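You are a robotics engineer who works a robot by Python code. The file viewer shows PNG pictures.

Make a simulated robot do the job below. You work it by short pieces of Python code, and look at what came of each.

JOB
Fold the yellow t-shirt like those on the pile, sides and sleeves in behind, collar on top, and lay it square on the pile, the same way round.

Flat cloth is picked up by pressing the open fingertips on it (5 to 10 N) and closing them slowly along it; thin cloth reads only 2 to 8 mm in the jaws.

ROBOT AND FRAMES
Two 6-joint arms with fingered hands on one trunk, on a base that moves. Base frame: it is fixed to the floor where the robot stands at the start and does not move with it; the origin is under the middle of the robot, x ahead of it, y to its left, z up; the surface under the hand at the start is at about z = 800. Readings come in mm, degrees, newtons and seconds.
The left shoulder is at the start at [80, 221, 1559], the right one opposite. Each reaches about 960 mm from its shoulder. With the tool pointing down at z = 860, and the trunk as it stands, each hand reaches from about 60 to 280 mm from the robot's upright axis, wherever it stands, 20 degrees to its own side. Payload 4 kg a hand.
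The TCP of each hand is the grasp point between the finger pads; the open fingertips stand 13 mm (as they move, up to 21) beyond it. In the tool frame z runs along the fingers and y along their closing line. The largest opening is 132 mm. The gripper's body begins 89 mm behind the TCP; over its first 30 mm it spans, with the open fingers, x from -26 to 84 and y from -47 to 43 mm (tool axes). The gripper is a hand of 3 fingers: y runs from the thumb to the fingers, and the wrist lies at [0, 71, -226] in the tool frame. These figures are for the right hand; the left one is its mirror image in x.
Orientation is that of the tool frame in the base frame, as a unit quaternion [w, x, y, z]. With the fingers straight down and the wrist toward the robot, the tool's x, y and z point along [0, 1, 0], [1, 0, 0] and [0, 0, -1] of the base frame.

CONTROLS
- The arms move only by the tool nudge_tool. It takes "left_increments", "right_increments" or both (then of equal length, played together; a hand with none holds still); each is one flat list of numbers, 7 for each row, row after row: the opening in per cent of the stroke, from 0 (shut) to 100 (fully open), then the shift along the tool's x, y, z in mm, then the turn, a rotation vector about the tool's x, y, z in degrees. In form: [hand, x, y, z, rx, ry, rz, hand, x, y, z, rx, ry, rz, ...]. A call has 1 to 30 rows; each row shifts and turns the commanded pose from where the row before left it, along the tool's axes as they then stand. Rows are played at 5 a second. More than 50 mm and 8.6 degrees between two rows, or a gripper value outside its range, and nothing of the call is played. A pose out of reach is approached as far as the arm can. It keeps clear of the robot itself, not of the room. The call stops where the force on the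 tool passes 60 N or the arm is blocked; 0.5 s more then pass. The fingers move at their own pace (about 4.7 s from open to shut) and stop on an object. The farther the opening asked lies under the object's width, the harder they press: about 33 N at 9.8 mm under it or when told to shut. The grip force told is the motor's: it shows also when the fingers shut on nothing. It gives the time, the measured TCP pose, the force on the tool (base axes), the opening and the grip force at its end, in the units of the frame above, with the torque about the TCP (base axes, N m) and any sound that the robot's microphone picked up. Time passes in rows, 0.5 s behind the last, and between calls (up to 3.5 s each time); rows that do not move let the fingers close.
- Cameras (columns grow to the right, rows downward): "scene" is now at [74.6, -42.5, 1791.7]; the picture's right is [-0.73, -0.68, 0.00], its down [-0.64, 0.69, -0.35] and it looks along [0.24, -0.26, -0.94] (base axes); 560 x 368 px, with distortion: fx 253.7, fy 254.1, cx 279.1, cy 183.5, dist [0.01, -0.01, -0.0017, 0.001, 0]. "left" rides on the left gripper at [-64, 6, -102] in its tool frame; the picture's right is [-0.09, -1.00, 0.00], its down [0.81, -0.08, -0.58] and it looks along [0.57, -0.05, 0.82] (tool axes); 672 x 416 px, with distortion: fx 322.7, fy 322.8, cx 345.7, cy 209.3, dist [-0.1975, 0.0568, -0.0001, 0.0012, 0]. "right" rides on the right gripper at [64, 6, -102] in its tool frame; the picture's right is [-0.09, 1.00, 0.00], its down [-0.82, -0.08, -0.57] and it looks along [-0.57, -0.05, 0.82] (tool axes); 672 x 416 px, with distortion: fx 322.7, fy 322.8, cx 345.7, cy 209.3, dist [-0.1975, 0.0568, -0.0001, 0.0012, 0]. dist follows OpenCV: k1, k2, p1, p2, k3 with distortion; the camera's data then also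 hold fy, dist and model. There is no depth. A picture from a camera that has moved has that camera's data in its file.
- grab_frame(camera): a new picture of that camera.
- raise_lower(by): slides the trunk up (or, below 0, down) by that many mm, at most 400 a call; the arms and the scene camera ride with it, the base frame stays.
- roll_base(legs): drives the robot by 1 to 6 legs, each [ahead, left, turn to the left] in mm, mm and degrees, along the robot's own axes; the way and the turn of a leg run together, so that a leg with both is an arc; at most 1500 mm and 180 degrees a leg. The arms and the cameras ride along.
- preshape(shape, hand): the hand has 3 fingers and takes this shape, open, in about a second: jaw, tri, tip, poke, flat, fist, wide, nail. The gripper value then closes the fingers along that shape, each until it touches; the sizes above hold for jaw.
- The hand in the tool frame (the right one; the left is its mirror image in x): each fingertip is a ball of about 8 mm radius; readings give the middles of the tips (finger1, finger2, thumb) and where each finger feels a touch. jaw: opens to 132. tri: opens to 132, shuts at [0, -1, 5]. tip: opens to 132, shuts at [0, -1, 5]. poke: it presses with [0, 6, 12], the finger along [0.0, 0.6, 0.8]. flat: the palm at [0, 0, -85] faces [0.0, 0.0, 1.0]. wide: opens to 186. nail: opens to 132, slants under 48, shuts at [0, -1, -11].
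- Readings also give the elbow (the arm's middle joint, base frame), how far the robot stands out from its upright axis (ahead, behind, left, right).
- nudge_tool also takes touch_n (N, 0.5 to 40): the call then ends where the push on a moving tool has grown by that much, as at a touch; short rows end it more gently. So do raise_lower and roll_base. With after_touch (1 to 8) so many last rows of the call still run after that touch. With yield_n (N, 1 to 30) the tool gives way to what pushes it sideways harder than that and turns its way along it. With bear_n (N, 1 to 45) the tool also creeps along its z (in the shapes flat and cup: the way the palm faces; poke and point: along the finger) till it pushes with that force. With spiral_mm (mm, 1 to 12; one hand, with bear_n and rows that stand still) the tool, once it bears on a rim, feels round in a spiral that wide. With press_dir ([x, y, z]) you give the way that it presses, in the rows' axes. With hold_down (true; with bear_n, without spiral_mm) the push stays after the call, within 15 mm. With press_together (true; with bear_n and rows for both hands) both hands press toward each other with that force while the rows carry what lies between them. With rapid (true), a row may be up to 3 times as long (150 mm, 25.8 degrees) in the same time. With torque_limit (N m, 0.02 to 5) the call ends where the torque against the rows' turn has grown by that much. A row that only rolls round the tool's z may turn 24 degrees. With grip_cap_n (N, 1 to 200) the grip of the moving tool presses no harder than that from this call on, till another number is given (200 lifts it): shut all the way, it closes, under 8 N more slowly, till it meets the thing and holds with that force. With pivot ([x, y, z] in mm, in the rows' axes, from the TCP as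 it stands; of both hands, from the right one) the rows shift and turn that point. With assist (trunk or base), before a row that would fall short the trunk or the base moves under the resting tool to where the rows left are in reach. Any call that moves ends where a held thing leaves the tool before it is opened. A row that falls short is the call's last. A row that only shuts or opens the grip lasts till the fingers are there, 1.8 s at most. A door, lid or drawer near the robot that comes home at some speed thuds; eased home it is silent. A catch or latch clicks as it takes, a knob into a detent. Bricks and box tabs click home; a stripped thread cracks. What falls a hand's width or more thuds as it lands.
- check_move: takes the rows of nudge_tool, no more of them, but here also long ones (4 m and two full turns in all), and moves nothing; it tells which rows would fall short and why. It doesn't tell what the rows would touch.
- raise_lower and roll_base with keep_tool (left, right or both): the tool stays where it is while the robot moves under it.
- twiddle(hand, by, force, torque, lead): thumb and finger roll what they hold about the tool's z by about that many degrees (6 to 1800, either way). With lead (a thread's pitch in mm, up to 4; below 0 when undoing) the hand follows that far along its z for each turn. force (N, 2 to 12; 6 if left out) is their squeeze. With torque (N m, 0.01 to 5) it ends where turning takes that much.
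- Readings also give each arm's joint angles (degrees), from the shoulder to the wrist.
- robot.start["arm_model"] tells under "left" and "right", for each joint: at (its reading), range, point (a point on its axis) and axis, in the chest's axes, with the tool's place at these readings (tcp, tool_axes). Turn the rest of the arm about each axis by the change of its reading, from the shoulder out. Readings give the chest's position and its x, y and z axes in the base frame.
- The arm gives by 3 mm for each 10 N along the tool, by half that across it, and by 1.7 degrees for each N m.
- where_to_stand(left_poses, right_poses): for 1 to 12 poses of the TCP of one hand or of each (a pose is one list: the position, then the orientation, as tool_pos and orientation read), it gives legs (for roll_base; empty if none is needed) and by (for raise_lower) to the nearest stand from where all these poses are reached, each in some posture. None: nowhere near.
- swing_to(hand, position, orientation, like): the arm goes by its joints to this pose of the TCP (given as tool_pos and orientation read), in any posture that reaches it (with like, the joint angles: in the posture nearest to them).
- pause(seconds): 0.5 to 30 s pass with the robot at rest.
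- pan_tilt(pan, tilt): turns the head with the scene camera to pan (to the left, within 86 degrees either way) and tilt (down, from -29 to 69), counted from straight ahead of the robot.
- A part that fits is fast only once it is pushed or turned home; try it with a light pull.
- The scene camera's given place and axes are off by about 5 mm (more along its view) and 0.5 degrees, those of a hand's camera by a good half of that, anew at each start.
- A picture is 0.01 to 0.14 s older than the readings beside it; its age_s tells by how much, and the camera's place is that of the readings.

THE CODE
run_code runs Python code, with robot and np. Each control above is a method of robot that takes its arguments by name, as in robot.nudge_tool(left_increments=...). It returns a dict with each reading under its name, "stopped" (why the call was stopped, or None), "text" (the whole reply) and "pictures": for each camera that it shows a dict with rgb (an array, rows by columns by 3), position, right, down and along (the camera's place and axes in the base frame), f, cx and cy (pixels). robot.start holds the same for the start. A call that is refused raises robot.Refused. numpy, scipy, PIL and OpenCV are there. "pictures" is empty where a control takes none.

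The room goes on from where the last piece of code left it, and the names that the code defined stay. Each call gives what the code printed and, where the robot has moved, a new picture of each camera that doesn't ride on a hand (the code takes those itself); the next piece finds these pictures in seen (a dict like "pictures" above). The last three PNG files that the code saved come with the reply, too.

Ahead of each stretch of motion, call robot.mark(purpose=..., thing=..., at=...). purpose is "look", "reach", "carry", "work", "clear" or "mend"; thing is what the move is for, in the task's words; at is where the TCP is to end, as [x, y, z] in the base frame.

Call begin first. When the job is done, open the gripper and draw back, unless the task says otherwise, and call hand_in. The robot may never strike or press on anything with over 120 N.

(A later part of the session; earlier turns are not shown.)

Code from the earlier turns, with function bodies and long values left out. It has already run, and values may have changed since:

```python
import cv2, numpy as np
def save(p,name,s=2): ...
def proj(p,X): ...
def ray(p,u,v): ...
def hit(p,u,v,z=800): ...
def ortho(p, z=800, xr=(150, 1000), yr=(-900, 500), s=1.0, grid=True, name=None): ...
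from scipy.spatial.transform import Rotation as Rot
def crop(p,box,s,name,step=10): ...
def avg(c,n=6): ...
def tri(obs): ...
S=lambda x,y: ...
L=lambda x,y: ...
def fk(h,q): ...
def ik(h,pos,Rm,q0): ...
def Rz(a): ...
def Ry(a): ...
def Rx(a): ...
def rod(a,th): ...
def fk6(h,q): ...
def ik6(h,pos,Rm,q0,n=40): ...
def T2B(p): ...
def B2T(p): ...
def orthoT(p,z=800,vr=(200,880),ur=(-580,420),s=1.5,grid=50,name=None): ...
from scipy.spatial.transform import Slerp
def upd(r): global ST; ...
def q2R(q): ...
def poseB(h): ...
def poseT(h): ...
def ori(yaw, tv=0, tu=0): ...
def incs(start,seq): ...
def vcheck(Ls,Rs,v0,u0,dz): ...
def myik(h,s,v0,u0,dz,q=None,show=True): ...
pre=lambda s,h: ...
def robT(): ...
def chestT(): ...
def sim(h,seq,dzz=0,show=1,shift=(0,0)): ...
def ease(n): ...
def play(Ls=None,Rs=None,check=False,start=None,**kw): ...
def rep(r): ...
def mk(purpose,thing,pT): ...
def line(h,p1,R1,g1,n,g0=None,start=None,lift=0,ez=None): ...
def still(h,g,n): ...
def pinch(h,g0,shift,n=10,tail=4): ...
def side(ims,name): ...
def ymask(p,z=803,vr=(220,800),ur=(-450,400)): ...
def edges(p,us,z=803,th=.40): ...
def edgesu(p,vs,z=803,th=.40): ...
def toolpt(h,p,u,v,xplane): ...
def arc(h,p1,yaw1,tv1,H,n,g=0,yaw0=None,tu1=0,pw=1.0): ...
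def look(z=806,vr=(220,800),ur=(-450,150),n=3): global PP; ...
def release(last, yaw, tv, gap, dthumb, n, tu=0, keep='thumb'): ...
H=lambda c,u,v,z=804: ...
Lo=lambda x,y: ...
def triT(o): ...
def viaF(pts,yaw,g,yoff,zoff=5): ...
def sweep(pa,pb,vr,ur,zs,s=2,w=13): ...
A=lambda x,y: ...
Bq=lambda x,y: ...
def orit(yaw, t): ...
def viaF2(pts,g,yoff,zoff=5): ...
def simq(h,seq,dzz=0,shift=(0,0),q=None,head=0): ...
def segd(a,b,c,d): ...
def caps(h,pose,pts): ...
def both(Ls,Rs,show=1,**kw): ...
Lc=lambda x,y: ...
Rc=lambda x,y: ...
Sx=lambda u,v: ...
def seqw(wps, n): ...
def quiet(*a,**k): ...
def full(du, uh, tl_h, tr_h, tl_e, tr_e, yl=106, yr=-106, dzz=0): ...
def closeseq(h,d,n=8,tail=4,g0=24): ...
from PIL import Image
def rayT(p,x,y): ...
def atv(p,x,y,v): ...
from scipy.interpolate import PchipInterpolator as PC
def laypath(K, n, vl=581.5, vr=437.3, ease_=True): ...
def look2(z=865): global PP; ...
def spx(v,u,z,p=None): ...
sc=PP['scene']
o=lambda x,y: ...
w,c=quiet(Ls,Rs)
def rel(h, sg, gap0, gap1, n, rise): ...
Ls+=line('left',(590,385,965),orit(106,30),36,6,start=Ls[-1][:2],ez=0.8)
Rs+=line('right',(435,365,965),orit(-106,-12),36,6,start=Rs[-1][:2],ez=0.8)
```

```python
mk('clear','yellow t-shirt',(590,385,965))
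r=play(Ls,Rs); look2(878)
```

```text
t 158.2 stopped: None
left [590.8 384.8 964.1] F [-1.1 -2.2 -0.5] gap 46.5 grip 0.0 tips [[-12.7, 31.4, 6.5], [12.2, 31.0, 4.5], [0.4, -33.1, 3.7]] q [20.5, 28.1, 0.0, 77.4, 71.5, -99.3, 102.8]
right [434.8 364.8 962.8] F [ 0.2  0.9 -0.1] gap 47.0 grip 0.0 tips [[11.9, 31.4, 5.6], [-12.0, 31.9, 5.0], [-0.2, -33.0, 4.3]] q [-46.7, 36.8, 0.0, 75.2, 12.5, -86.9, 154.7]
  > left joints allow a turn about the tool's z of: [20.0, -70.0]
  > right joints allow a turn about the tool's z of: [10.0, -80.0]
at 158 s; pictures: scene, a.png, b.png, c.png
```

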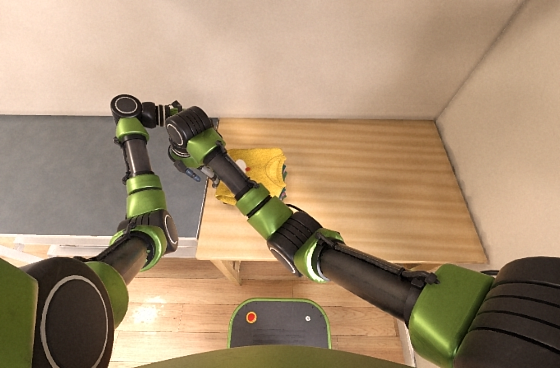

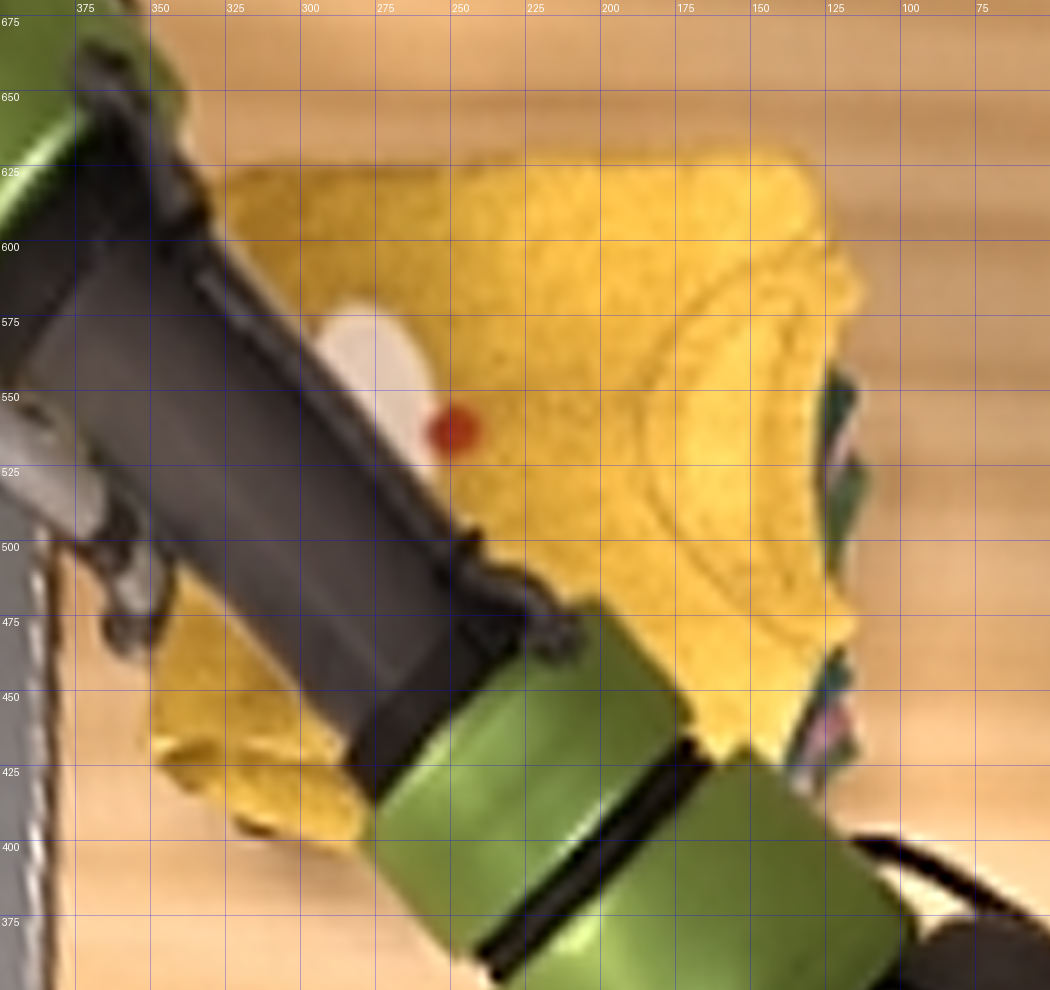

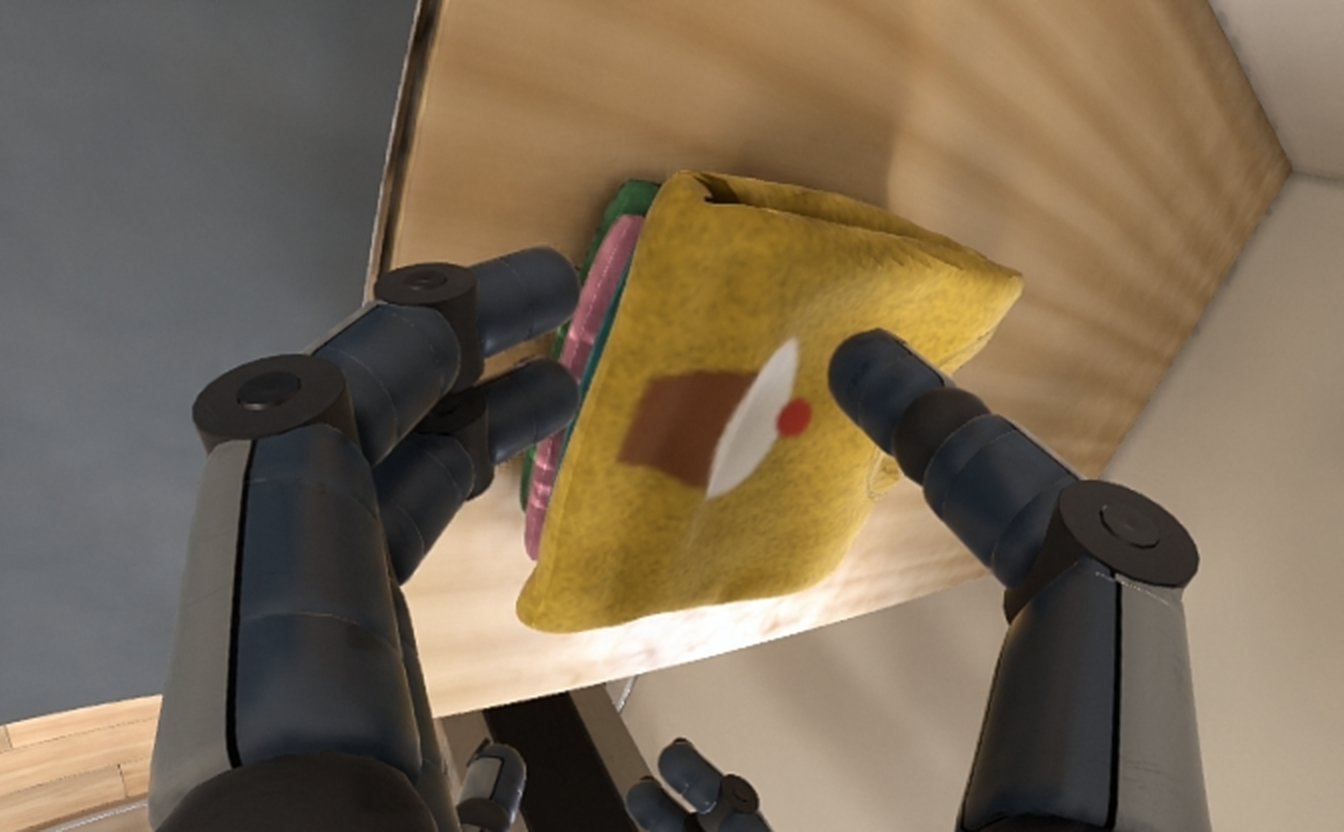

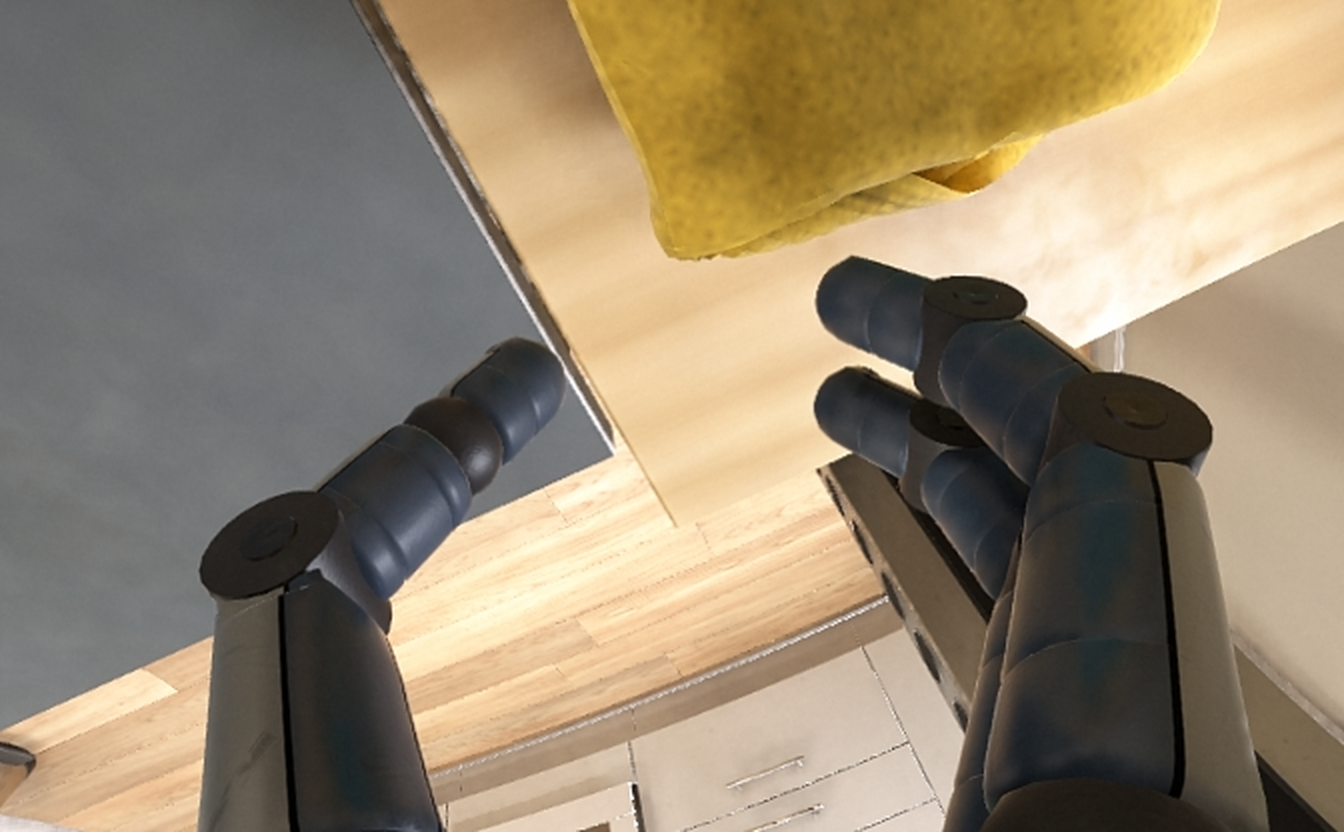

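```python
P3=dict(PP)
for z in (820,835,850,865):
    print(z,[H('right',x,y,z)[:2].round(0).tolist() for x,y in [(730,258),(850,222),(965,194),(1005,175),(1040,138),(915,174)]])
print('chest',[H('right',x,y,878)[:2].round(0).tolist() for x,y in [(680,258),(800,215),(915,172),(1050,130),(1170,78),(1218,5),(570,0)]])
Image.fromarray(PP['right']['rgb'][40:150,310:560]).resize((1500,660),Image.LANCZOS).save('c.png')
orthoT(PP['left'],z=875,vr=(350,680),ur=(50,400),s=3,grid=25,name='b.png')
```

```text
820 [[389.0, 332.0], [382.0, 279.0], [373.0, 224.0], [374.0, 202.0], [385.0, 182.0], [391.0, 245.0]]
835 [[396.0, 334.0], [390.0, 284.0], [381.0, 232.0], [382.0, 212.0], [392.0, 193.0], [398.0, 253.0]]
850 [[403.0, 335.0], [397.0, 289.0], [389.0, 241.0], [390.0, 222.0], [399.0, 204.0], [404.0, 260.0]]
865 [[410.0, 337.0], [404.0, 294.0], [396.0, 249.0], [397.0, 232.0], [406.0, 215.0], [411.0, 267.0]]
chest [[422.0, 353.0], [419.0, 314.0], [418.0, 273.0], [413.0, 221.0], [414.0, 168.0], [432.0, 151.0], [501.0, 353.0]]
at 158 s; pictures: c.png, b.png
```

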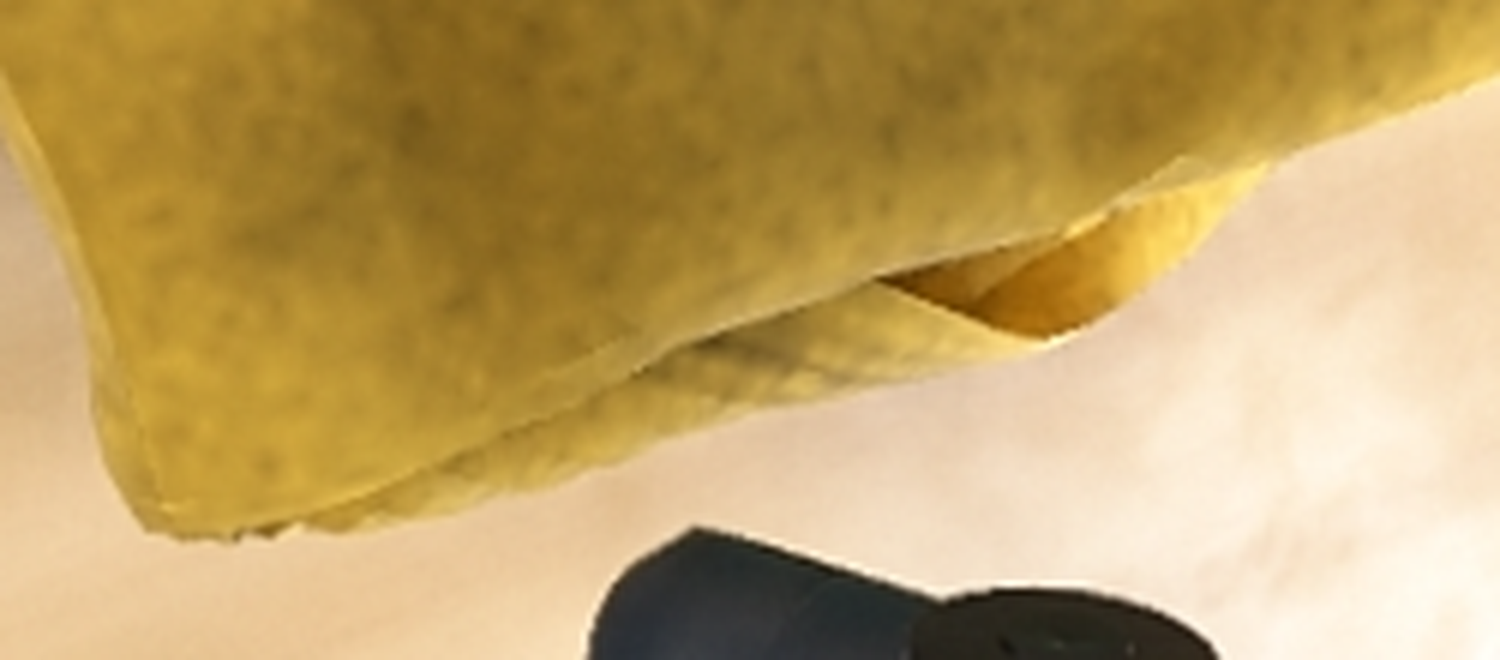

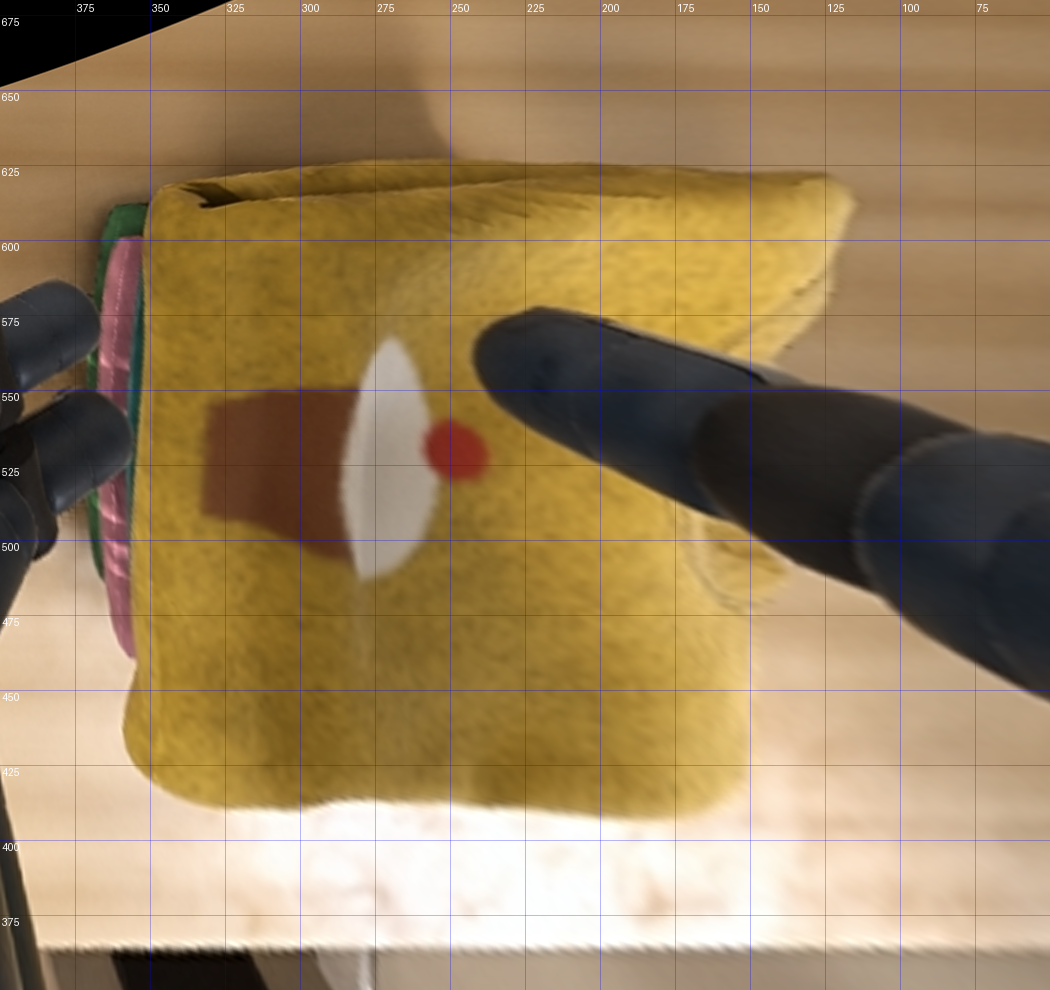

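```python
mk('clear','yellow t-shirt',(370,10,990))
Rs=line('right',(370,10,990),ori(-65,-12,0),36,14,lift=12)
Ls=still('left',36,len(Rs))
w,c=both(Ls,Rs,show=4); print(w,c)
if w<1 and c>3:
    r=play(None,Rs); look2(865)
    Image.fromarray(avg('scene',10)['rgb'][135:225,200:300]).resize((1100,990),Image.LANCZOS).save('b.png')
```

```text
0 [591. 385. 964.] [ 20.  28.  76.  71. -99. 102.] 0 | [-46.  35.  78.  14. -88. 153.] 0 clear 45 fore2/body umin 42
4 [591. 385. 964.] [ 20.  28.  76.  71. -99. 102.] 0 | [-39.  23. 100.  21. -99. 140.] 0 clear 113 fore/thumb umin -18
8 [591. 385. 964.] [ 20.  28.  76.  71. -99. 102.] 0 | [ -23.    9.  123.   36. -114.  117.] 0 clear 230 fore/thumb umin -97
9 [591. 385. 964.] [ 20.  28.  76.  71. -99. 102.] 0 | [ -18.    7.  126.   39. -115.  112.] 12 clear 257 fore/thumb umin -110
10 [591. 385. 964.] [ 20.  28.  76.  71. -99. 102.] 0 | [ -14.    5.  128.   42. -115.  107.] 27 clear 279 fore/thumb umin -118
11 [591. 385. 964.] [ 20.  28.  76.  71. -99. 102.] 0 | [ -10.    4.  129.   44. -115.  103.] 40 clear 297 fore/thumb umin -124
12 [591. 385. 964.] [ 20.  28.  76.  71. -99. 102.] 0 | [  -7.    3.  130.   46. -115.  100.] 51 clear 311 fore/thumb umin -128
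13 [591. 385. 964.] [ 20.  28.  76.  71. -99. 102.] 0 | [  -4.    3.  131.   47. -115.   97.] 61 clear 323 fore/thumb umin -131
60.59521513393596 44.74570172194743
at 158 s; pictures: none, as the robot has not moved
```

```python
mk('clear','yellow t-shirt',(410,0,980))
Rs=line('right',(410,0,980),ori(-95,-12,-8),36,13,lift=12)
Ls=still('left',36,len(Rs))
w,c=both(Ls,Rs,show=4); print(w,c)
if w<1 and c>3:
    r=play(None,Rs); look2(865)
    Image.fromarray(avg('scene',10)['rgb'][135:225,200:300]).resize((1100,990),Image.LANCZOS).save('b.png')
```

```text
0 [591. 385. 964.] [ 20.  28.  76.  71. -99. 102.] 0 | [-45.  35.  79.  14. -88. 153.] 0 clear 48 fore2/body umin 40
4 [591. 385. 964.] [ 20.  28.  76.  71. -99. 102.] 0 | [-36.  21. 104.  21. -95. 144.] 0 clear 120 tip/thumb umin -36
8 [591. 385. 964.] [ 20.  28.  76.  71. -99. 102.] 0 | [ -14.    5.  124.   39. -100.  125.] 0 clear 249 tip/thumb umin -118
12 [591. 385. 964.] [ 20.  28.  76.  71. -99. 102.] 0 | [   3.    0.  127.   51. -106.  111.] 0 clear 328 tip/thumb umin -163
0.0651743954802288 47.5188446529464
t 161.3 stopped: None
left [590.5 384.4 964.4] F [-0.7 -2.1 -0.1] gap 46.5 grip 0.1 tips [[-12.7, 31.4, 6.5], [12.2, 31.0, 4.5], [0.4, -33.1, 3.7]] q [20.6, 28.2, 0.0, 77.1, 71.5, -99.3, 102.7]
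right [ 4.078e+02 -3.000e-01  9.784e+02] F [-0.2  0.1 -0.3] gap 47.0 grip 0.0 tips [[11.9, 31.4, 5.6], [-12.0, 31.9, 5.0], [-0.2, -33.0, 4.3]] q [3.0, -0.7, 0.0, 128.0, 51.0, -104.8, 111.5]
  > right joints allow a turn about the tool's z of: [60.0, -10.0]
at 161 s; pictures: scene, a.png, c.png, b.png
```

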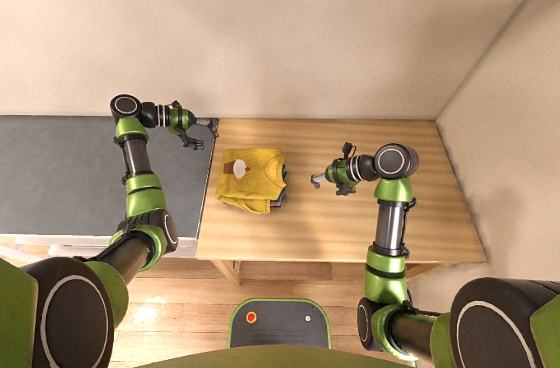

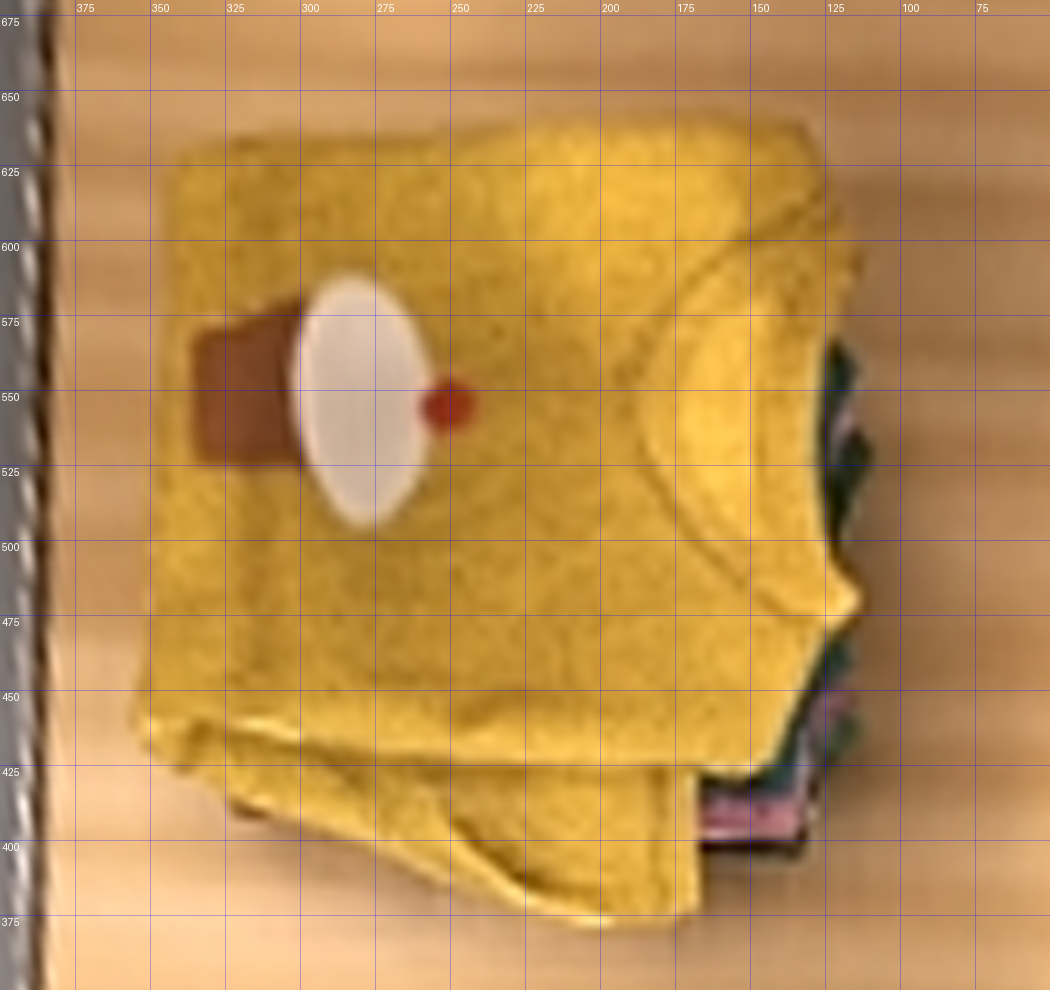

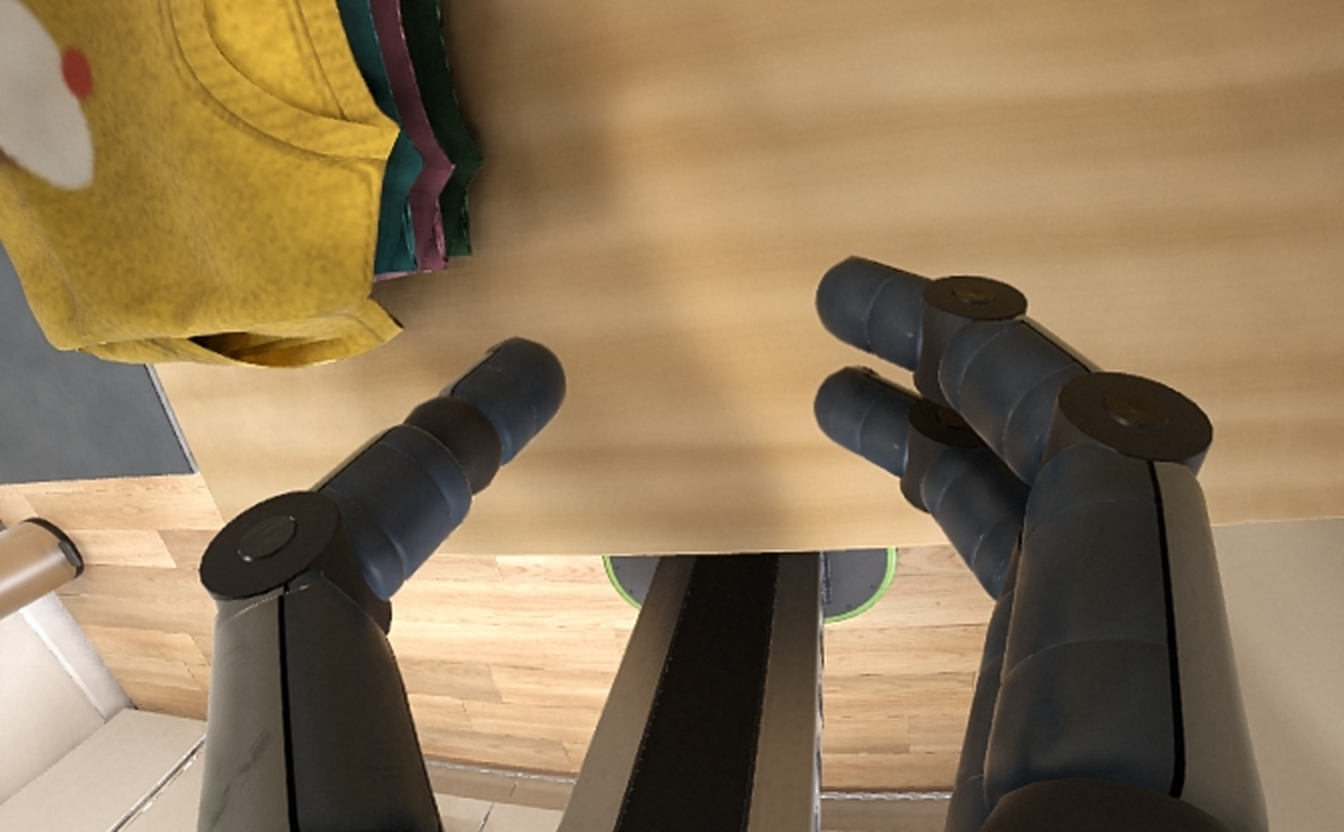

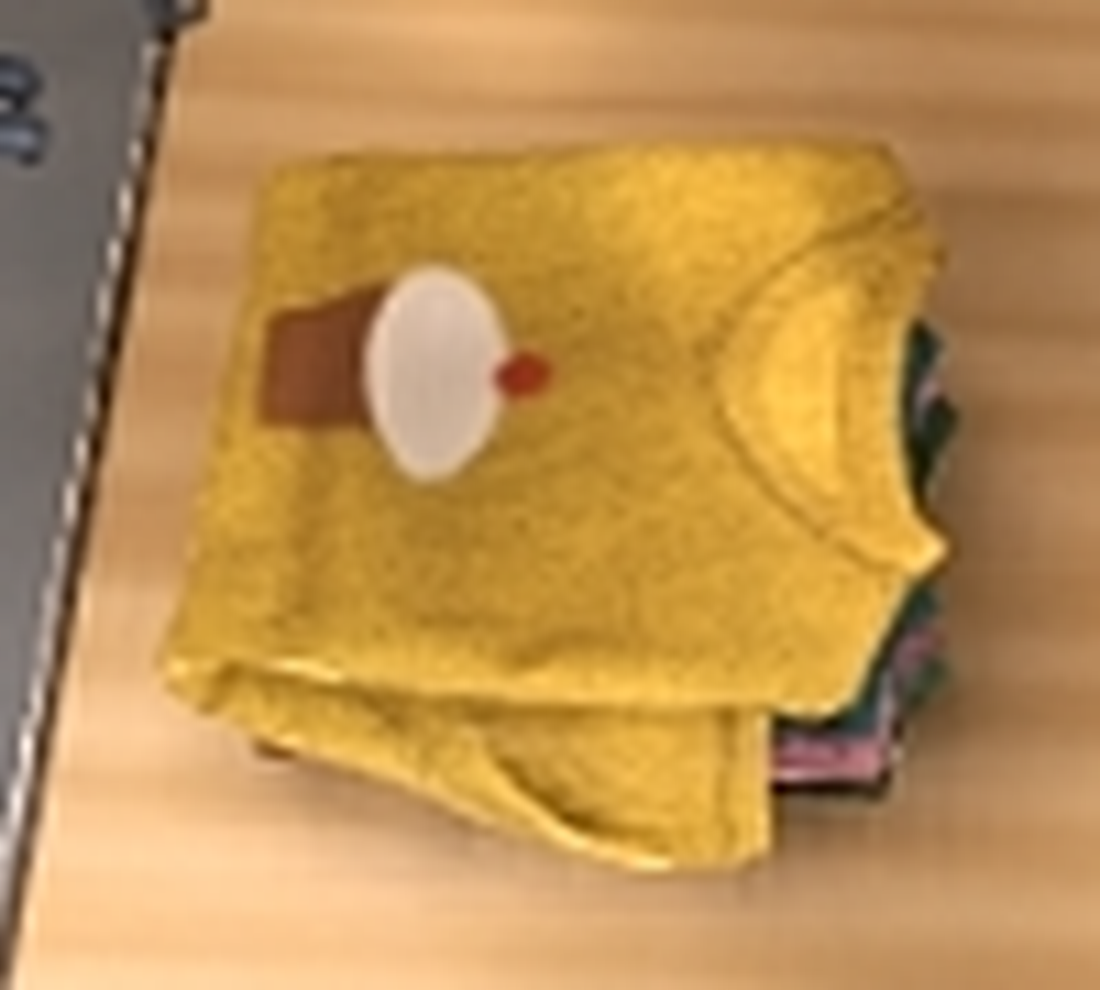

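```python
P4=dict(PP); P4['scene']=avg('scene',10); P4['right']=avg('right',6)
sc=P4['scene']; o=lambda x,y:(200+x/11-0.5,135+y/11-0.5)
R_=P4['right']
print('cam',B2T(R_['position']))
print('hem corner',triT([(sc,*o(770,848)),(R_,402/2,328/2)]))
print('near collar tip',triT([(sc,*o(945,548)),(R_,400/2,128/2)]))
print('near shoulder',triT([(sc,*o(845,705)),(R_,373/2,292/2)]))
print('dot',triT([(sc,*o(523,374)),(R_,77/2,73/2),(P3['left'],794/2,417/2)]))
print('seam entry',triT([(sc,*o(470,735)),(R_,190/2,337/2),(P3['right'],915/2,174/2)]))
print('seam out',triT([(sc,*o(570,830)),(R_,260/2,364/2),(P3['right'],965/2,192/2)]))
print('near fold corner',triT([(sc,*o(175,672)),(R_,60/2,345/2),(P3['right'],678/2,255/2)]))
Image.fromarray(R_['rgb'][60:200,0:260]).resize((1560,840),Image.LANCZOS).save('c.png')
```

```text
cam [ 447.00181611  -26.3643015  1089.3       ]
hem corner (array([394.4, 169.4, 831.4]), array([1.8, 1.8]))
near collar tip (array([476.4, 114.7, 874.4]), array([1.2, 1.2]))
near shoulder (array([420.2, 145.1, 876.2]), array([0.5, 0.5]))
dot (array([532.3, 251.6, 881.7]), array([3.9, 3. , 2.8]))
seam entry (array([414.1, 264.3, 869.3]), array([6.4, 4. , 4.7]))
seam out (array([391.6, 237. , 854.2]), array([9.5, 6.7, 5.4]))
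near fold corner (array([426.5, 349.9, 882.4]), array([4.3, 0.3, 4.1]))
at 161 s; pictures: c.png
```

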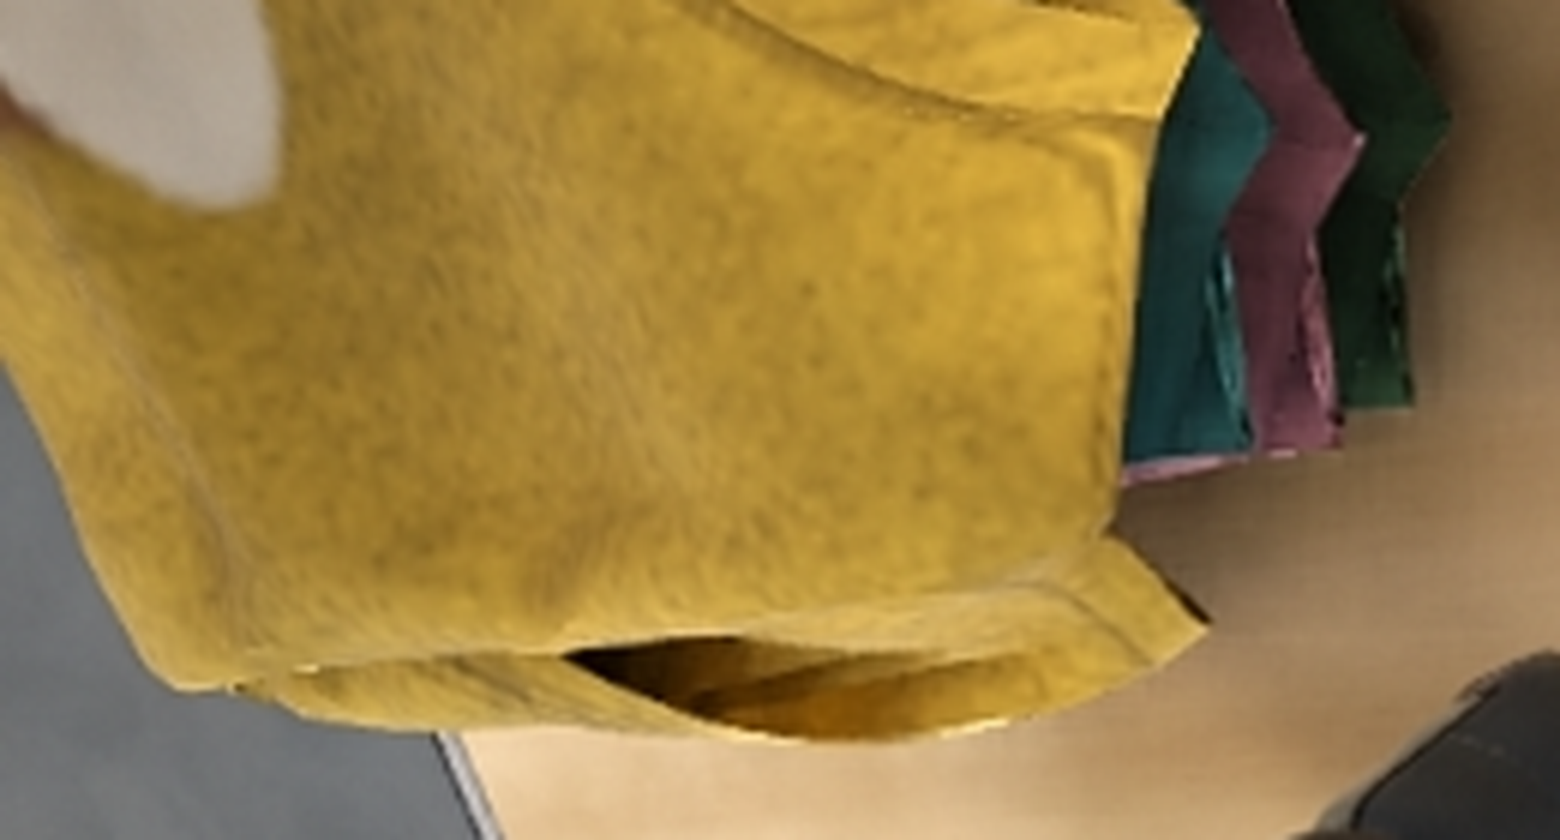

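```python
Rp=orit(28,-50); tipc=np.array([0,1.2,5.6])
def tp(p,R=None): 
    R=Rp if R is None else R
    return (np.array(p,float)-R@tipc,R,100)
Ls=seqw([(poseT('left')[0],poseT('left')[1],100),tp((365,285,900)),tp((380,275,857)),tp((420,265,861)),tp((425,165,862))],4)
print(both(Ls,still('right',36,len(Ls)),show=2))
print(np.degrees(Rot.from_matrix(poseT('left')[1].T@Rp).magnitude()), Rp@np.array([0,.6,.8]))
```

```text
0 [533. 359. 949.] [  14.   20.   95.   57. -110.   92.] 0 | [   3.   -0.  127.   51. -105.  111.] 0 clear 227 thumb/thumb umin -164
1 [476. 334. 934.] [   4.    9.  111.   37. -115.   77.] 8 | [   3.   -0.  127.   51. -105.  111.] 0 clear 180 thumb/thumb umin -164
2 [418. 308. 918.] [ -11.   -4.  123.   14. -114.   62.] 0 | [   3.   -0.  127.   51. -105.  111.] 0 clear 150 cam/thumb umin -164
4 [364. 280. 892.] [ -31.  -16.  125.   -9. -104.   56.] 0 | [   3.   -0.  127.   51. -105.  111.] 0 clear 126 cam/thumb umin -164
6 [372. 275. 870.] [ -31.  -16.  121.   -9. -100.   57.] 0 | [   3.   -0.  127.   51. -105.  111.] 0 clear 126 cam/tip umin -164
8 [386. 270. 861.] [-30. -14. 118.  -9. -99.  57.] 0 | [   3.   -0.  127.   51. -105.  111.] 0 clear 119 cam/tip umin -164
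10 [406. 265. 863.] [ -29.  -10.  115.   -8. -100.   56.] 0 | [   3.   -0.  127.   51. -105.  111.] 0 clear 109 cam/tip umin -164
12 [417. 238. 864.] [ -33.   -7.  112.   -9. -100.   59.] 0 | [   3.   -0.  127.   51. -105.  111.] 0 clear 80 cam/tip umin -164
14 [419. 188. 864.] [ -39.   -2.  107.   -9. -101.   65.] 0 | [   3.   -0.  127.   51. -105.  111.] 0 clear 34 cam/tip umin -164
15 [421. 163. 865.] [ -42.    1.  105.   -9. -102.   68.] 0 | [   3.   -0.  127.   51. -105.  111.] 0 clear 12 cam/tip umin -164
(np.float64(7.887209170632981), np.float64(12.10439284389986))
106.79286204078481 [ 0.88163034  0.46877117 -0.05460342]
at 161 s; pictures: none, as the robot has not moved
```

```python
mk('mend','yellow t-shirt (hem corner)',(372,278,860))
r=upd(robot.preshape(shape='poke',hand='left')); rep(r)
PP['left']=avg('left',3); save(PP['left'],'b.png')
Image.fromarray(avg('scene',6)['rgb'][80:170,130:250]).resize((1080,810),Image.LANCZOS).save('a.png')
```

```text
t 162.9 stopped: None
left [590.6 384.6 964.3] F [-1.4 -2.2  0.1] gap 0.0 grip 0.1 tips [[-12.1, 13.6, -20.1], [11.8, 13.8, -20.6], [-0.6, 24.2, -14.0]] q [20.6, 28.2, 0.0, 77.1, 71.5, -99.3, 102.7]
right [407.9  -0.  978.5] F [-0.5  0.2  0.1] gap 47.0 grip 0.1 tips [[11.9, 31.4, 5.6], [-12.0, 31.9, 5.0], [-0.2, -33.0, 4.3]] q [2.9, -0.7, 0.0, 128.1, 50.8, -104.8, 111.6]
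at 163 s; pictures: scene, b.png, a.png
```

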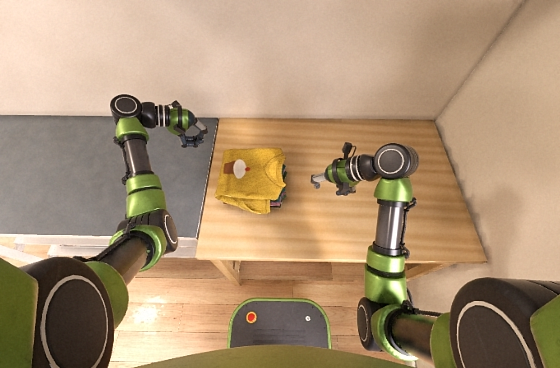

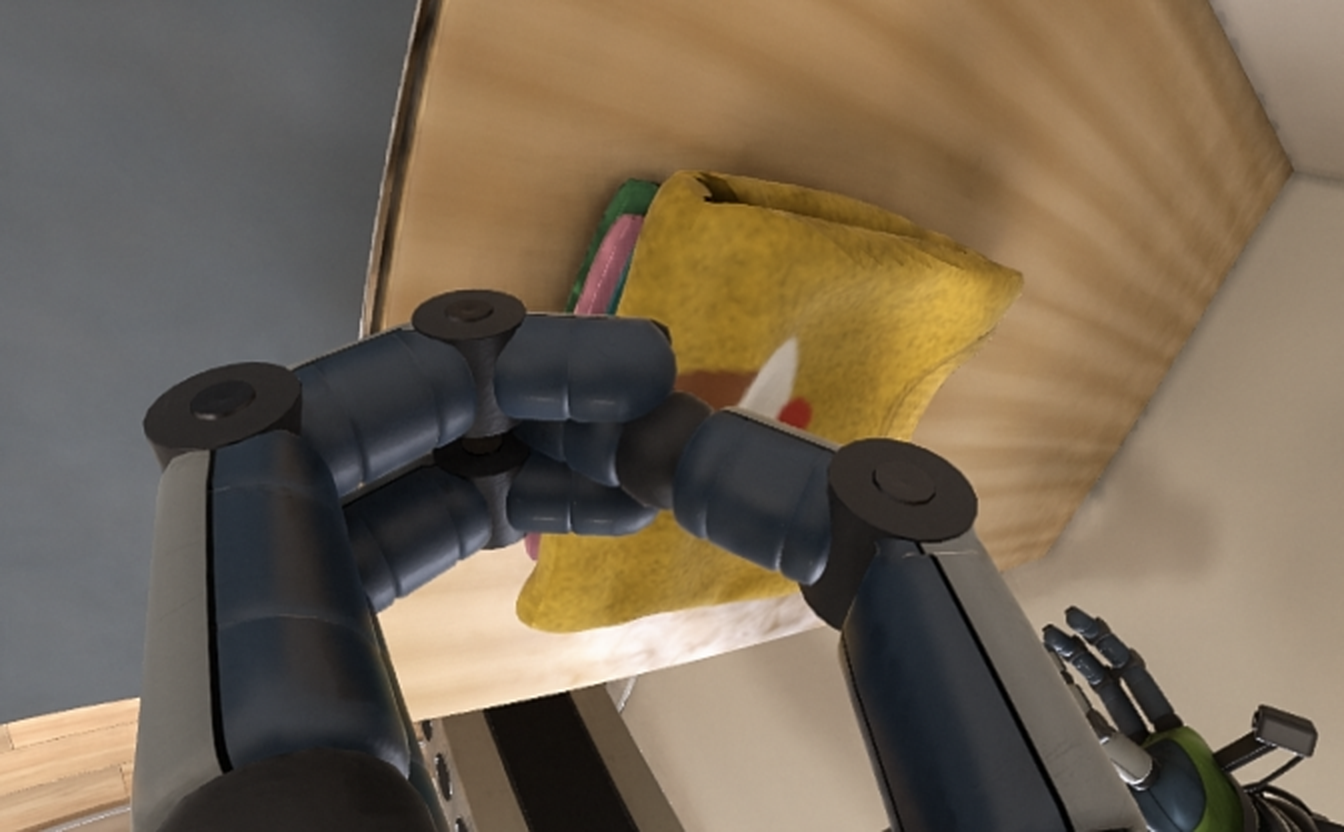

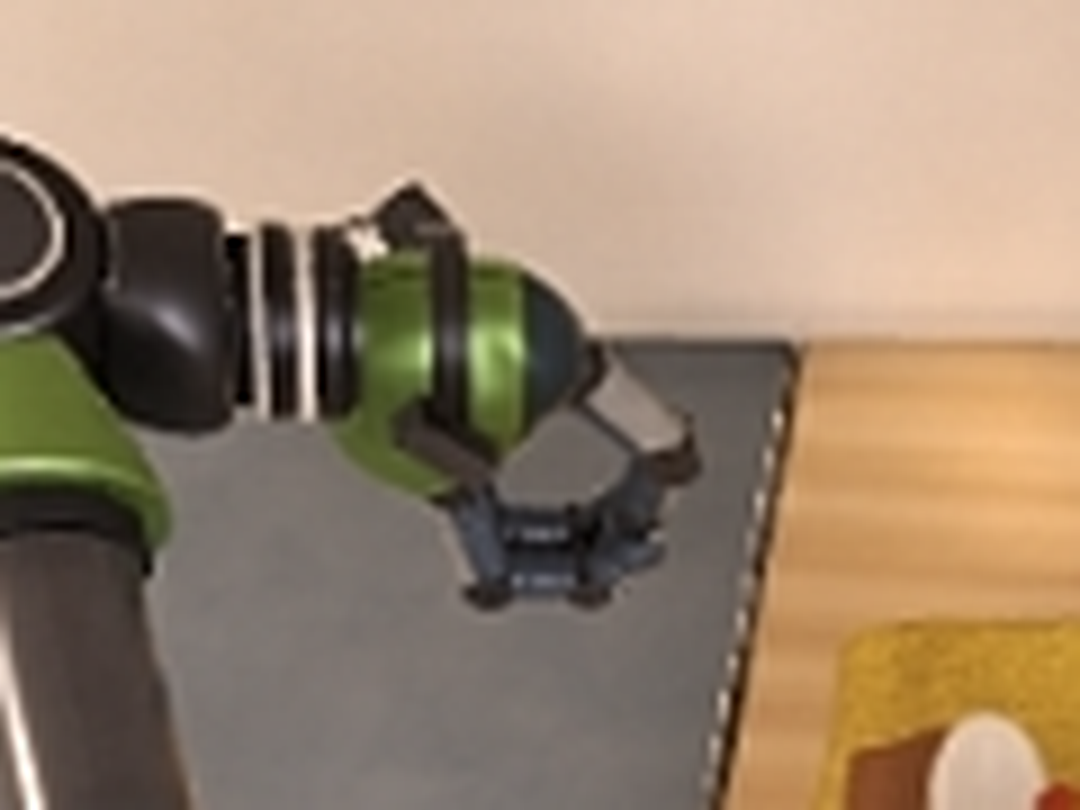

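```python
r=robot.grab_frame(camera='left'); print(r['text']); save(r['pictures']['left'],'b.png')
```

```text
taken
at 163 s; pictures: b.png
```

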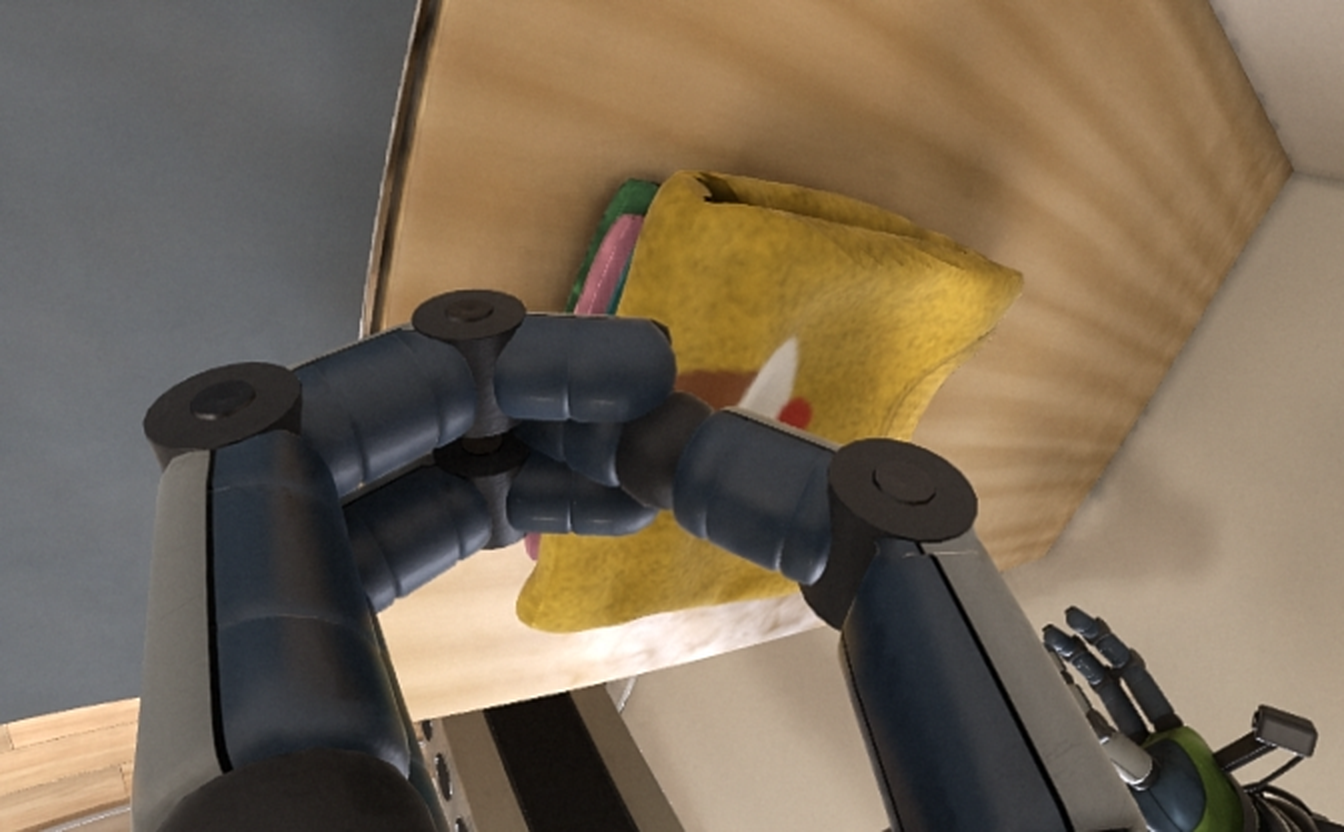

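```python
Rp=orit(24,-50)
p0,Ra=poseT('left')
from scipy.spatial.transform import RotationSpline
W=np.array([p0,(470,345,965),(375,300,925),(360,278,864)],float)
s=np.r_[0,np.cumsum(np.linalg.norm(np.diff(W,axis=0),axis=1))]; s/=s[-1]; fp=PC(s,W)
Rm=ori(68,-36,12)
def rpath(e):
    if e<0.5: return Slerp([0,1],Rot.from_matrix([Ra,Rm]))(e*2).as_matrix()
    return Slerp([0,1],Rot.from_matrix([Rm,Rp]))(min(1,e*2-1)).as_matrix()
n=21
Ls=[(fp(min(1,e)),rpath(min(1,e)),100) for e in ease(n)]
Rs=line('right',(408,-35,980),poseT('right')[1],36,n)
w,c=both(Ls,Rs,show=4); print(w,c)
I=np.array(incs(poseT('left'),Ls)).reshape(-1,7); print(np.linalg.norm(I[:,4:],axis=1).max(),np.linalg.norm(I[:,1:4],axis=1).max())
if w<1 and c>3 and np.linalg.norm(I[:,4:],axis=1).max()<8.6:
    mk('mend','yellow t-shirt (hem corner)',W[-1])
    r=play(Ls,Rs); look2(865)
```

```text
0 [583. 383. 964.] [  20.   27.   79.   71. -100.  101.] 0 | [   3.   -0.  127.   51. -105.  111.] 0 clear 282 tip/thumb umin -164
4 [543. 371. 965.] [  19.   19.   94.   67. -105.   92.] 0 | [   4.   -0.  127.   51. -105.  111.] 0 clear 257 thumb/thumb umin -169
8 [476. 347. 965.] [  17.    4.  115.   59. -111.   71.] 0 | [   5.    0.  127.   52. -106.  110.] 0 clear 206 thumb/thumb umin -177
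12 [395. 313. 942.] [   3.  -12.  132.   33. -110.   52.] 0 | [   7.    0.  127.   53. -107.  109.] 0 clear 194 tip/thumb umin -187
16 [365. 289. 902.] [ -19.  -18.  131.    5. -102.   51.] 0 | [   8.    0.  127.   53. -108.  109.] 0 clear 167 cam/thumb umin -194
20 [360. 278. 864.] [-31. -19. 123.  -8. -98.  53.] 0 | [   9.    1.  126.   54. -109.  109.] 0 clear 172 cam/tip umin -198
0.15362589460359197 165.68235986998238
8.44237492045633 24.331671417123633
t 168.7 stopped: None
left [358.5 278.9 865. ] F [-0.2  0.5 -0.8] gap 0.0 grip 0.1 tips [[-12.7, 17.1, -23.9], [12.4, 16.0, -23.1], [-0.4, 26.7, -17.3]] q [-30.6, -19.2, 0.0, 123.4, -8.0, -98.6, 52.9]
right [408.8 -35.3 980.1] F [-0.9  0.5  0.3] gap 47.0 grip 0.0 tips [[11.9, 31.4, 5.6], [-12.0, 31.9, 5.0], [-0.2, -33.0, 4.3]] q [8.9, 0.2, 0.0, 127.2, 53.6, -108.6, 108.7]
  > left joints allow a turn about the tool's z of: [40.0, -90.0]
  > right joints allow a turn about the tool's z of: [70.0, -10.0]
at 169 s; pictures: scene, a.png, b.png, c.png
```

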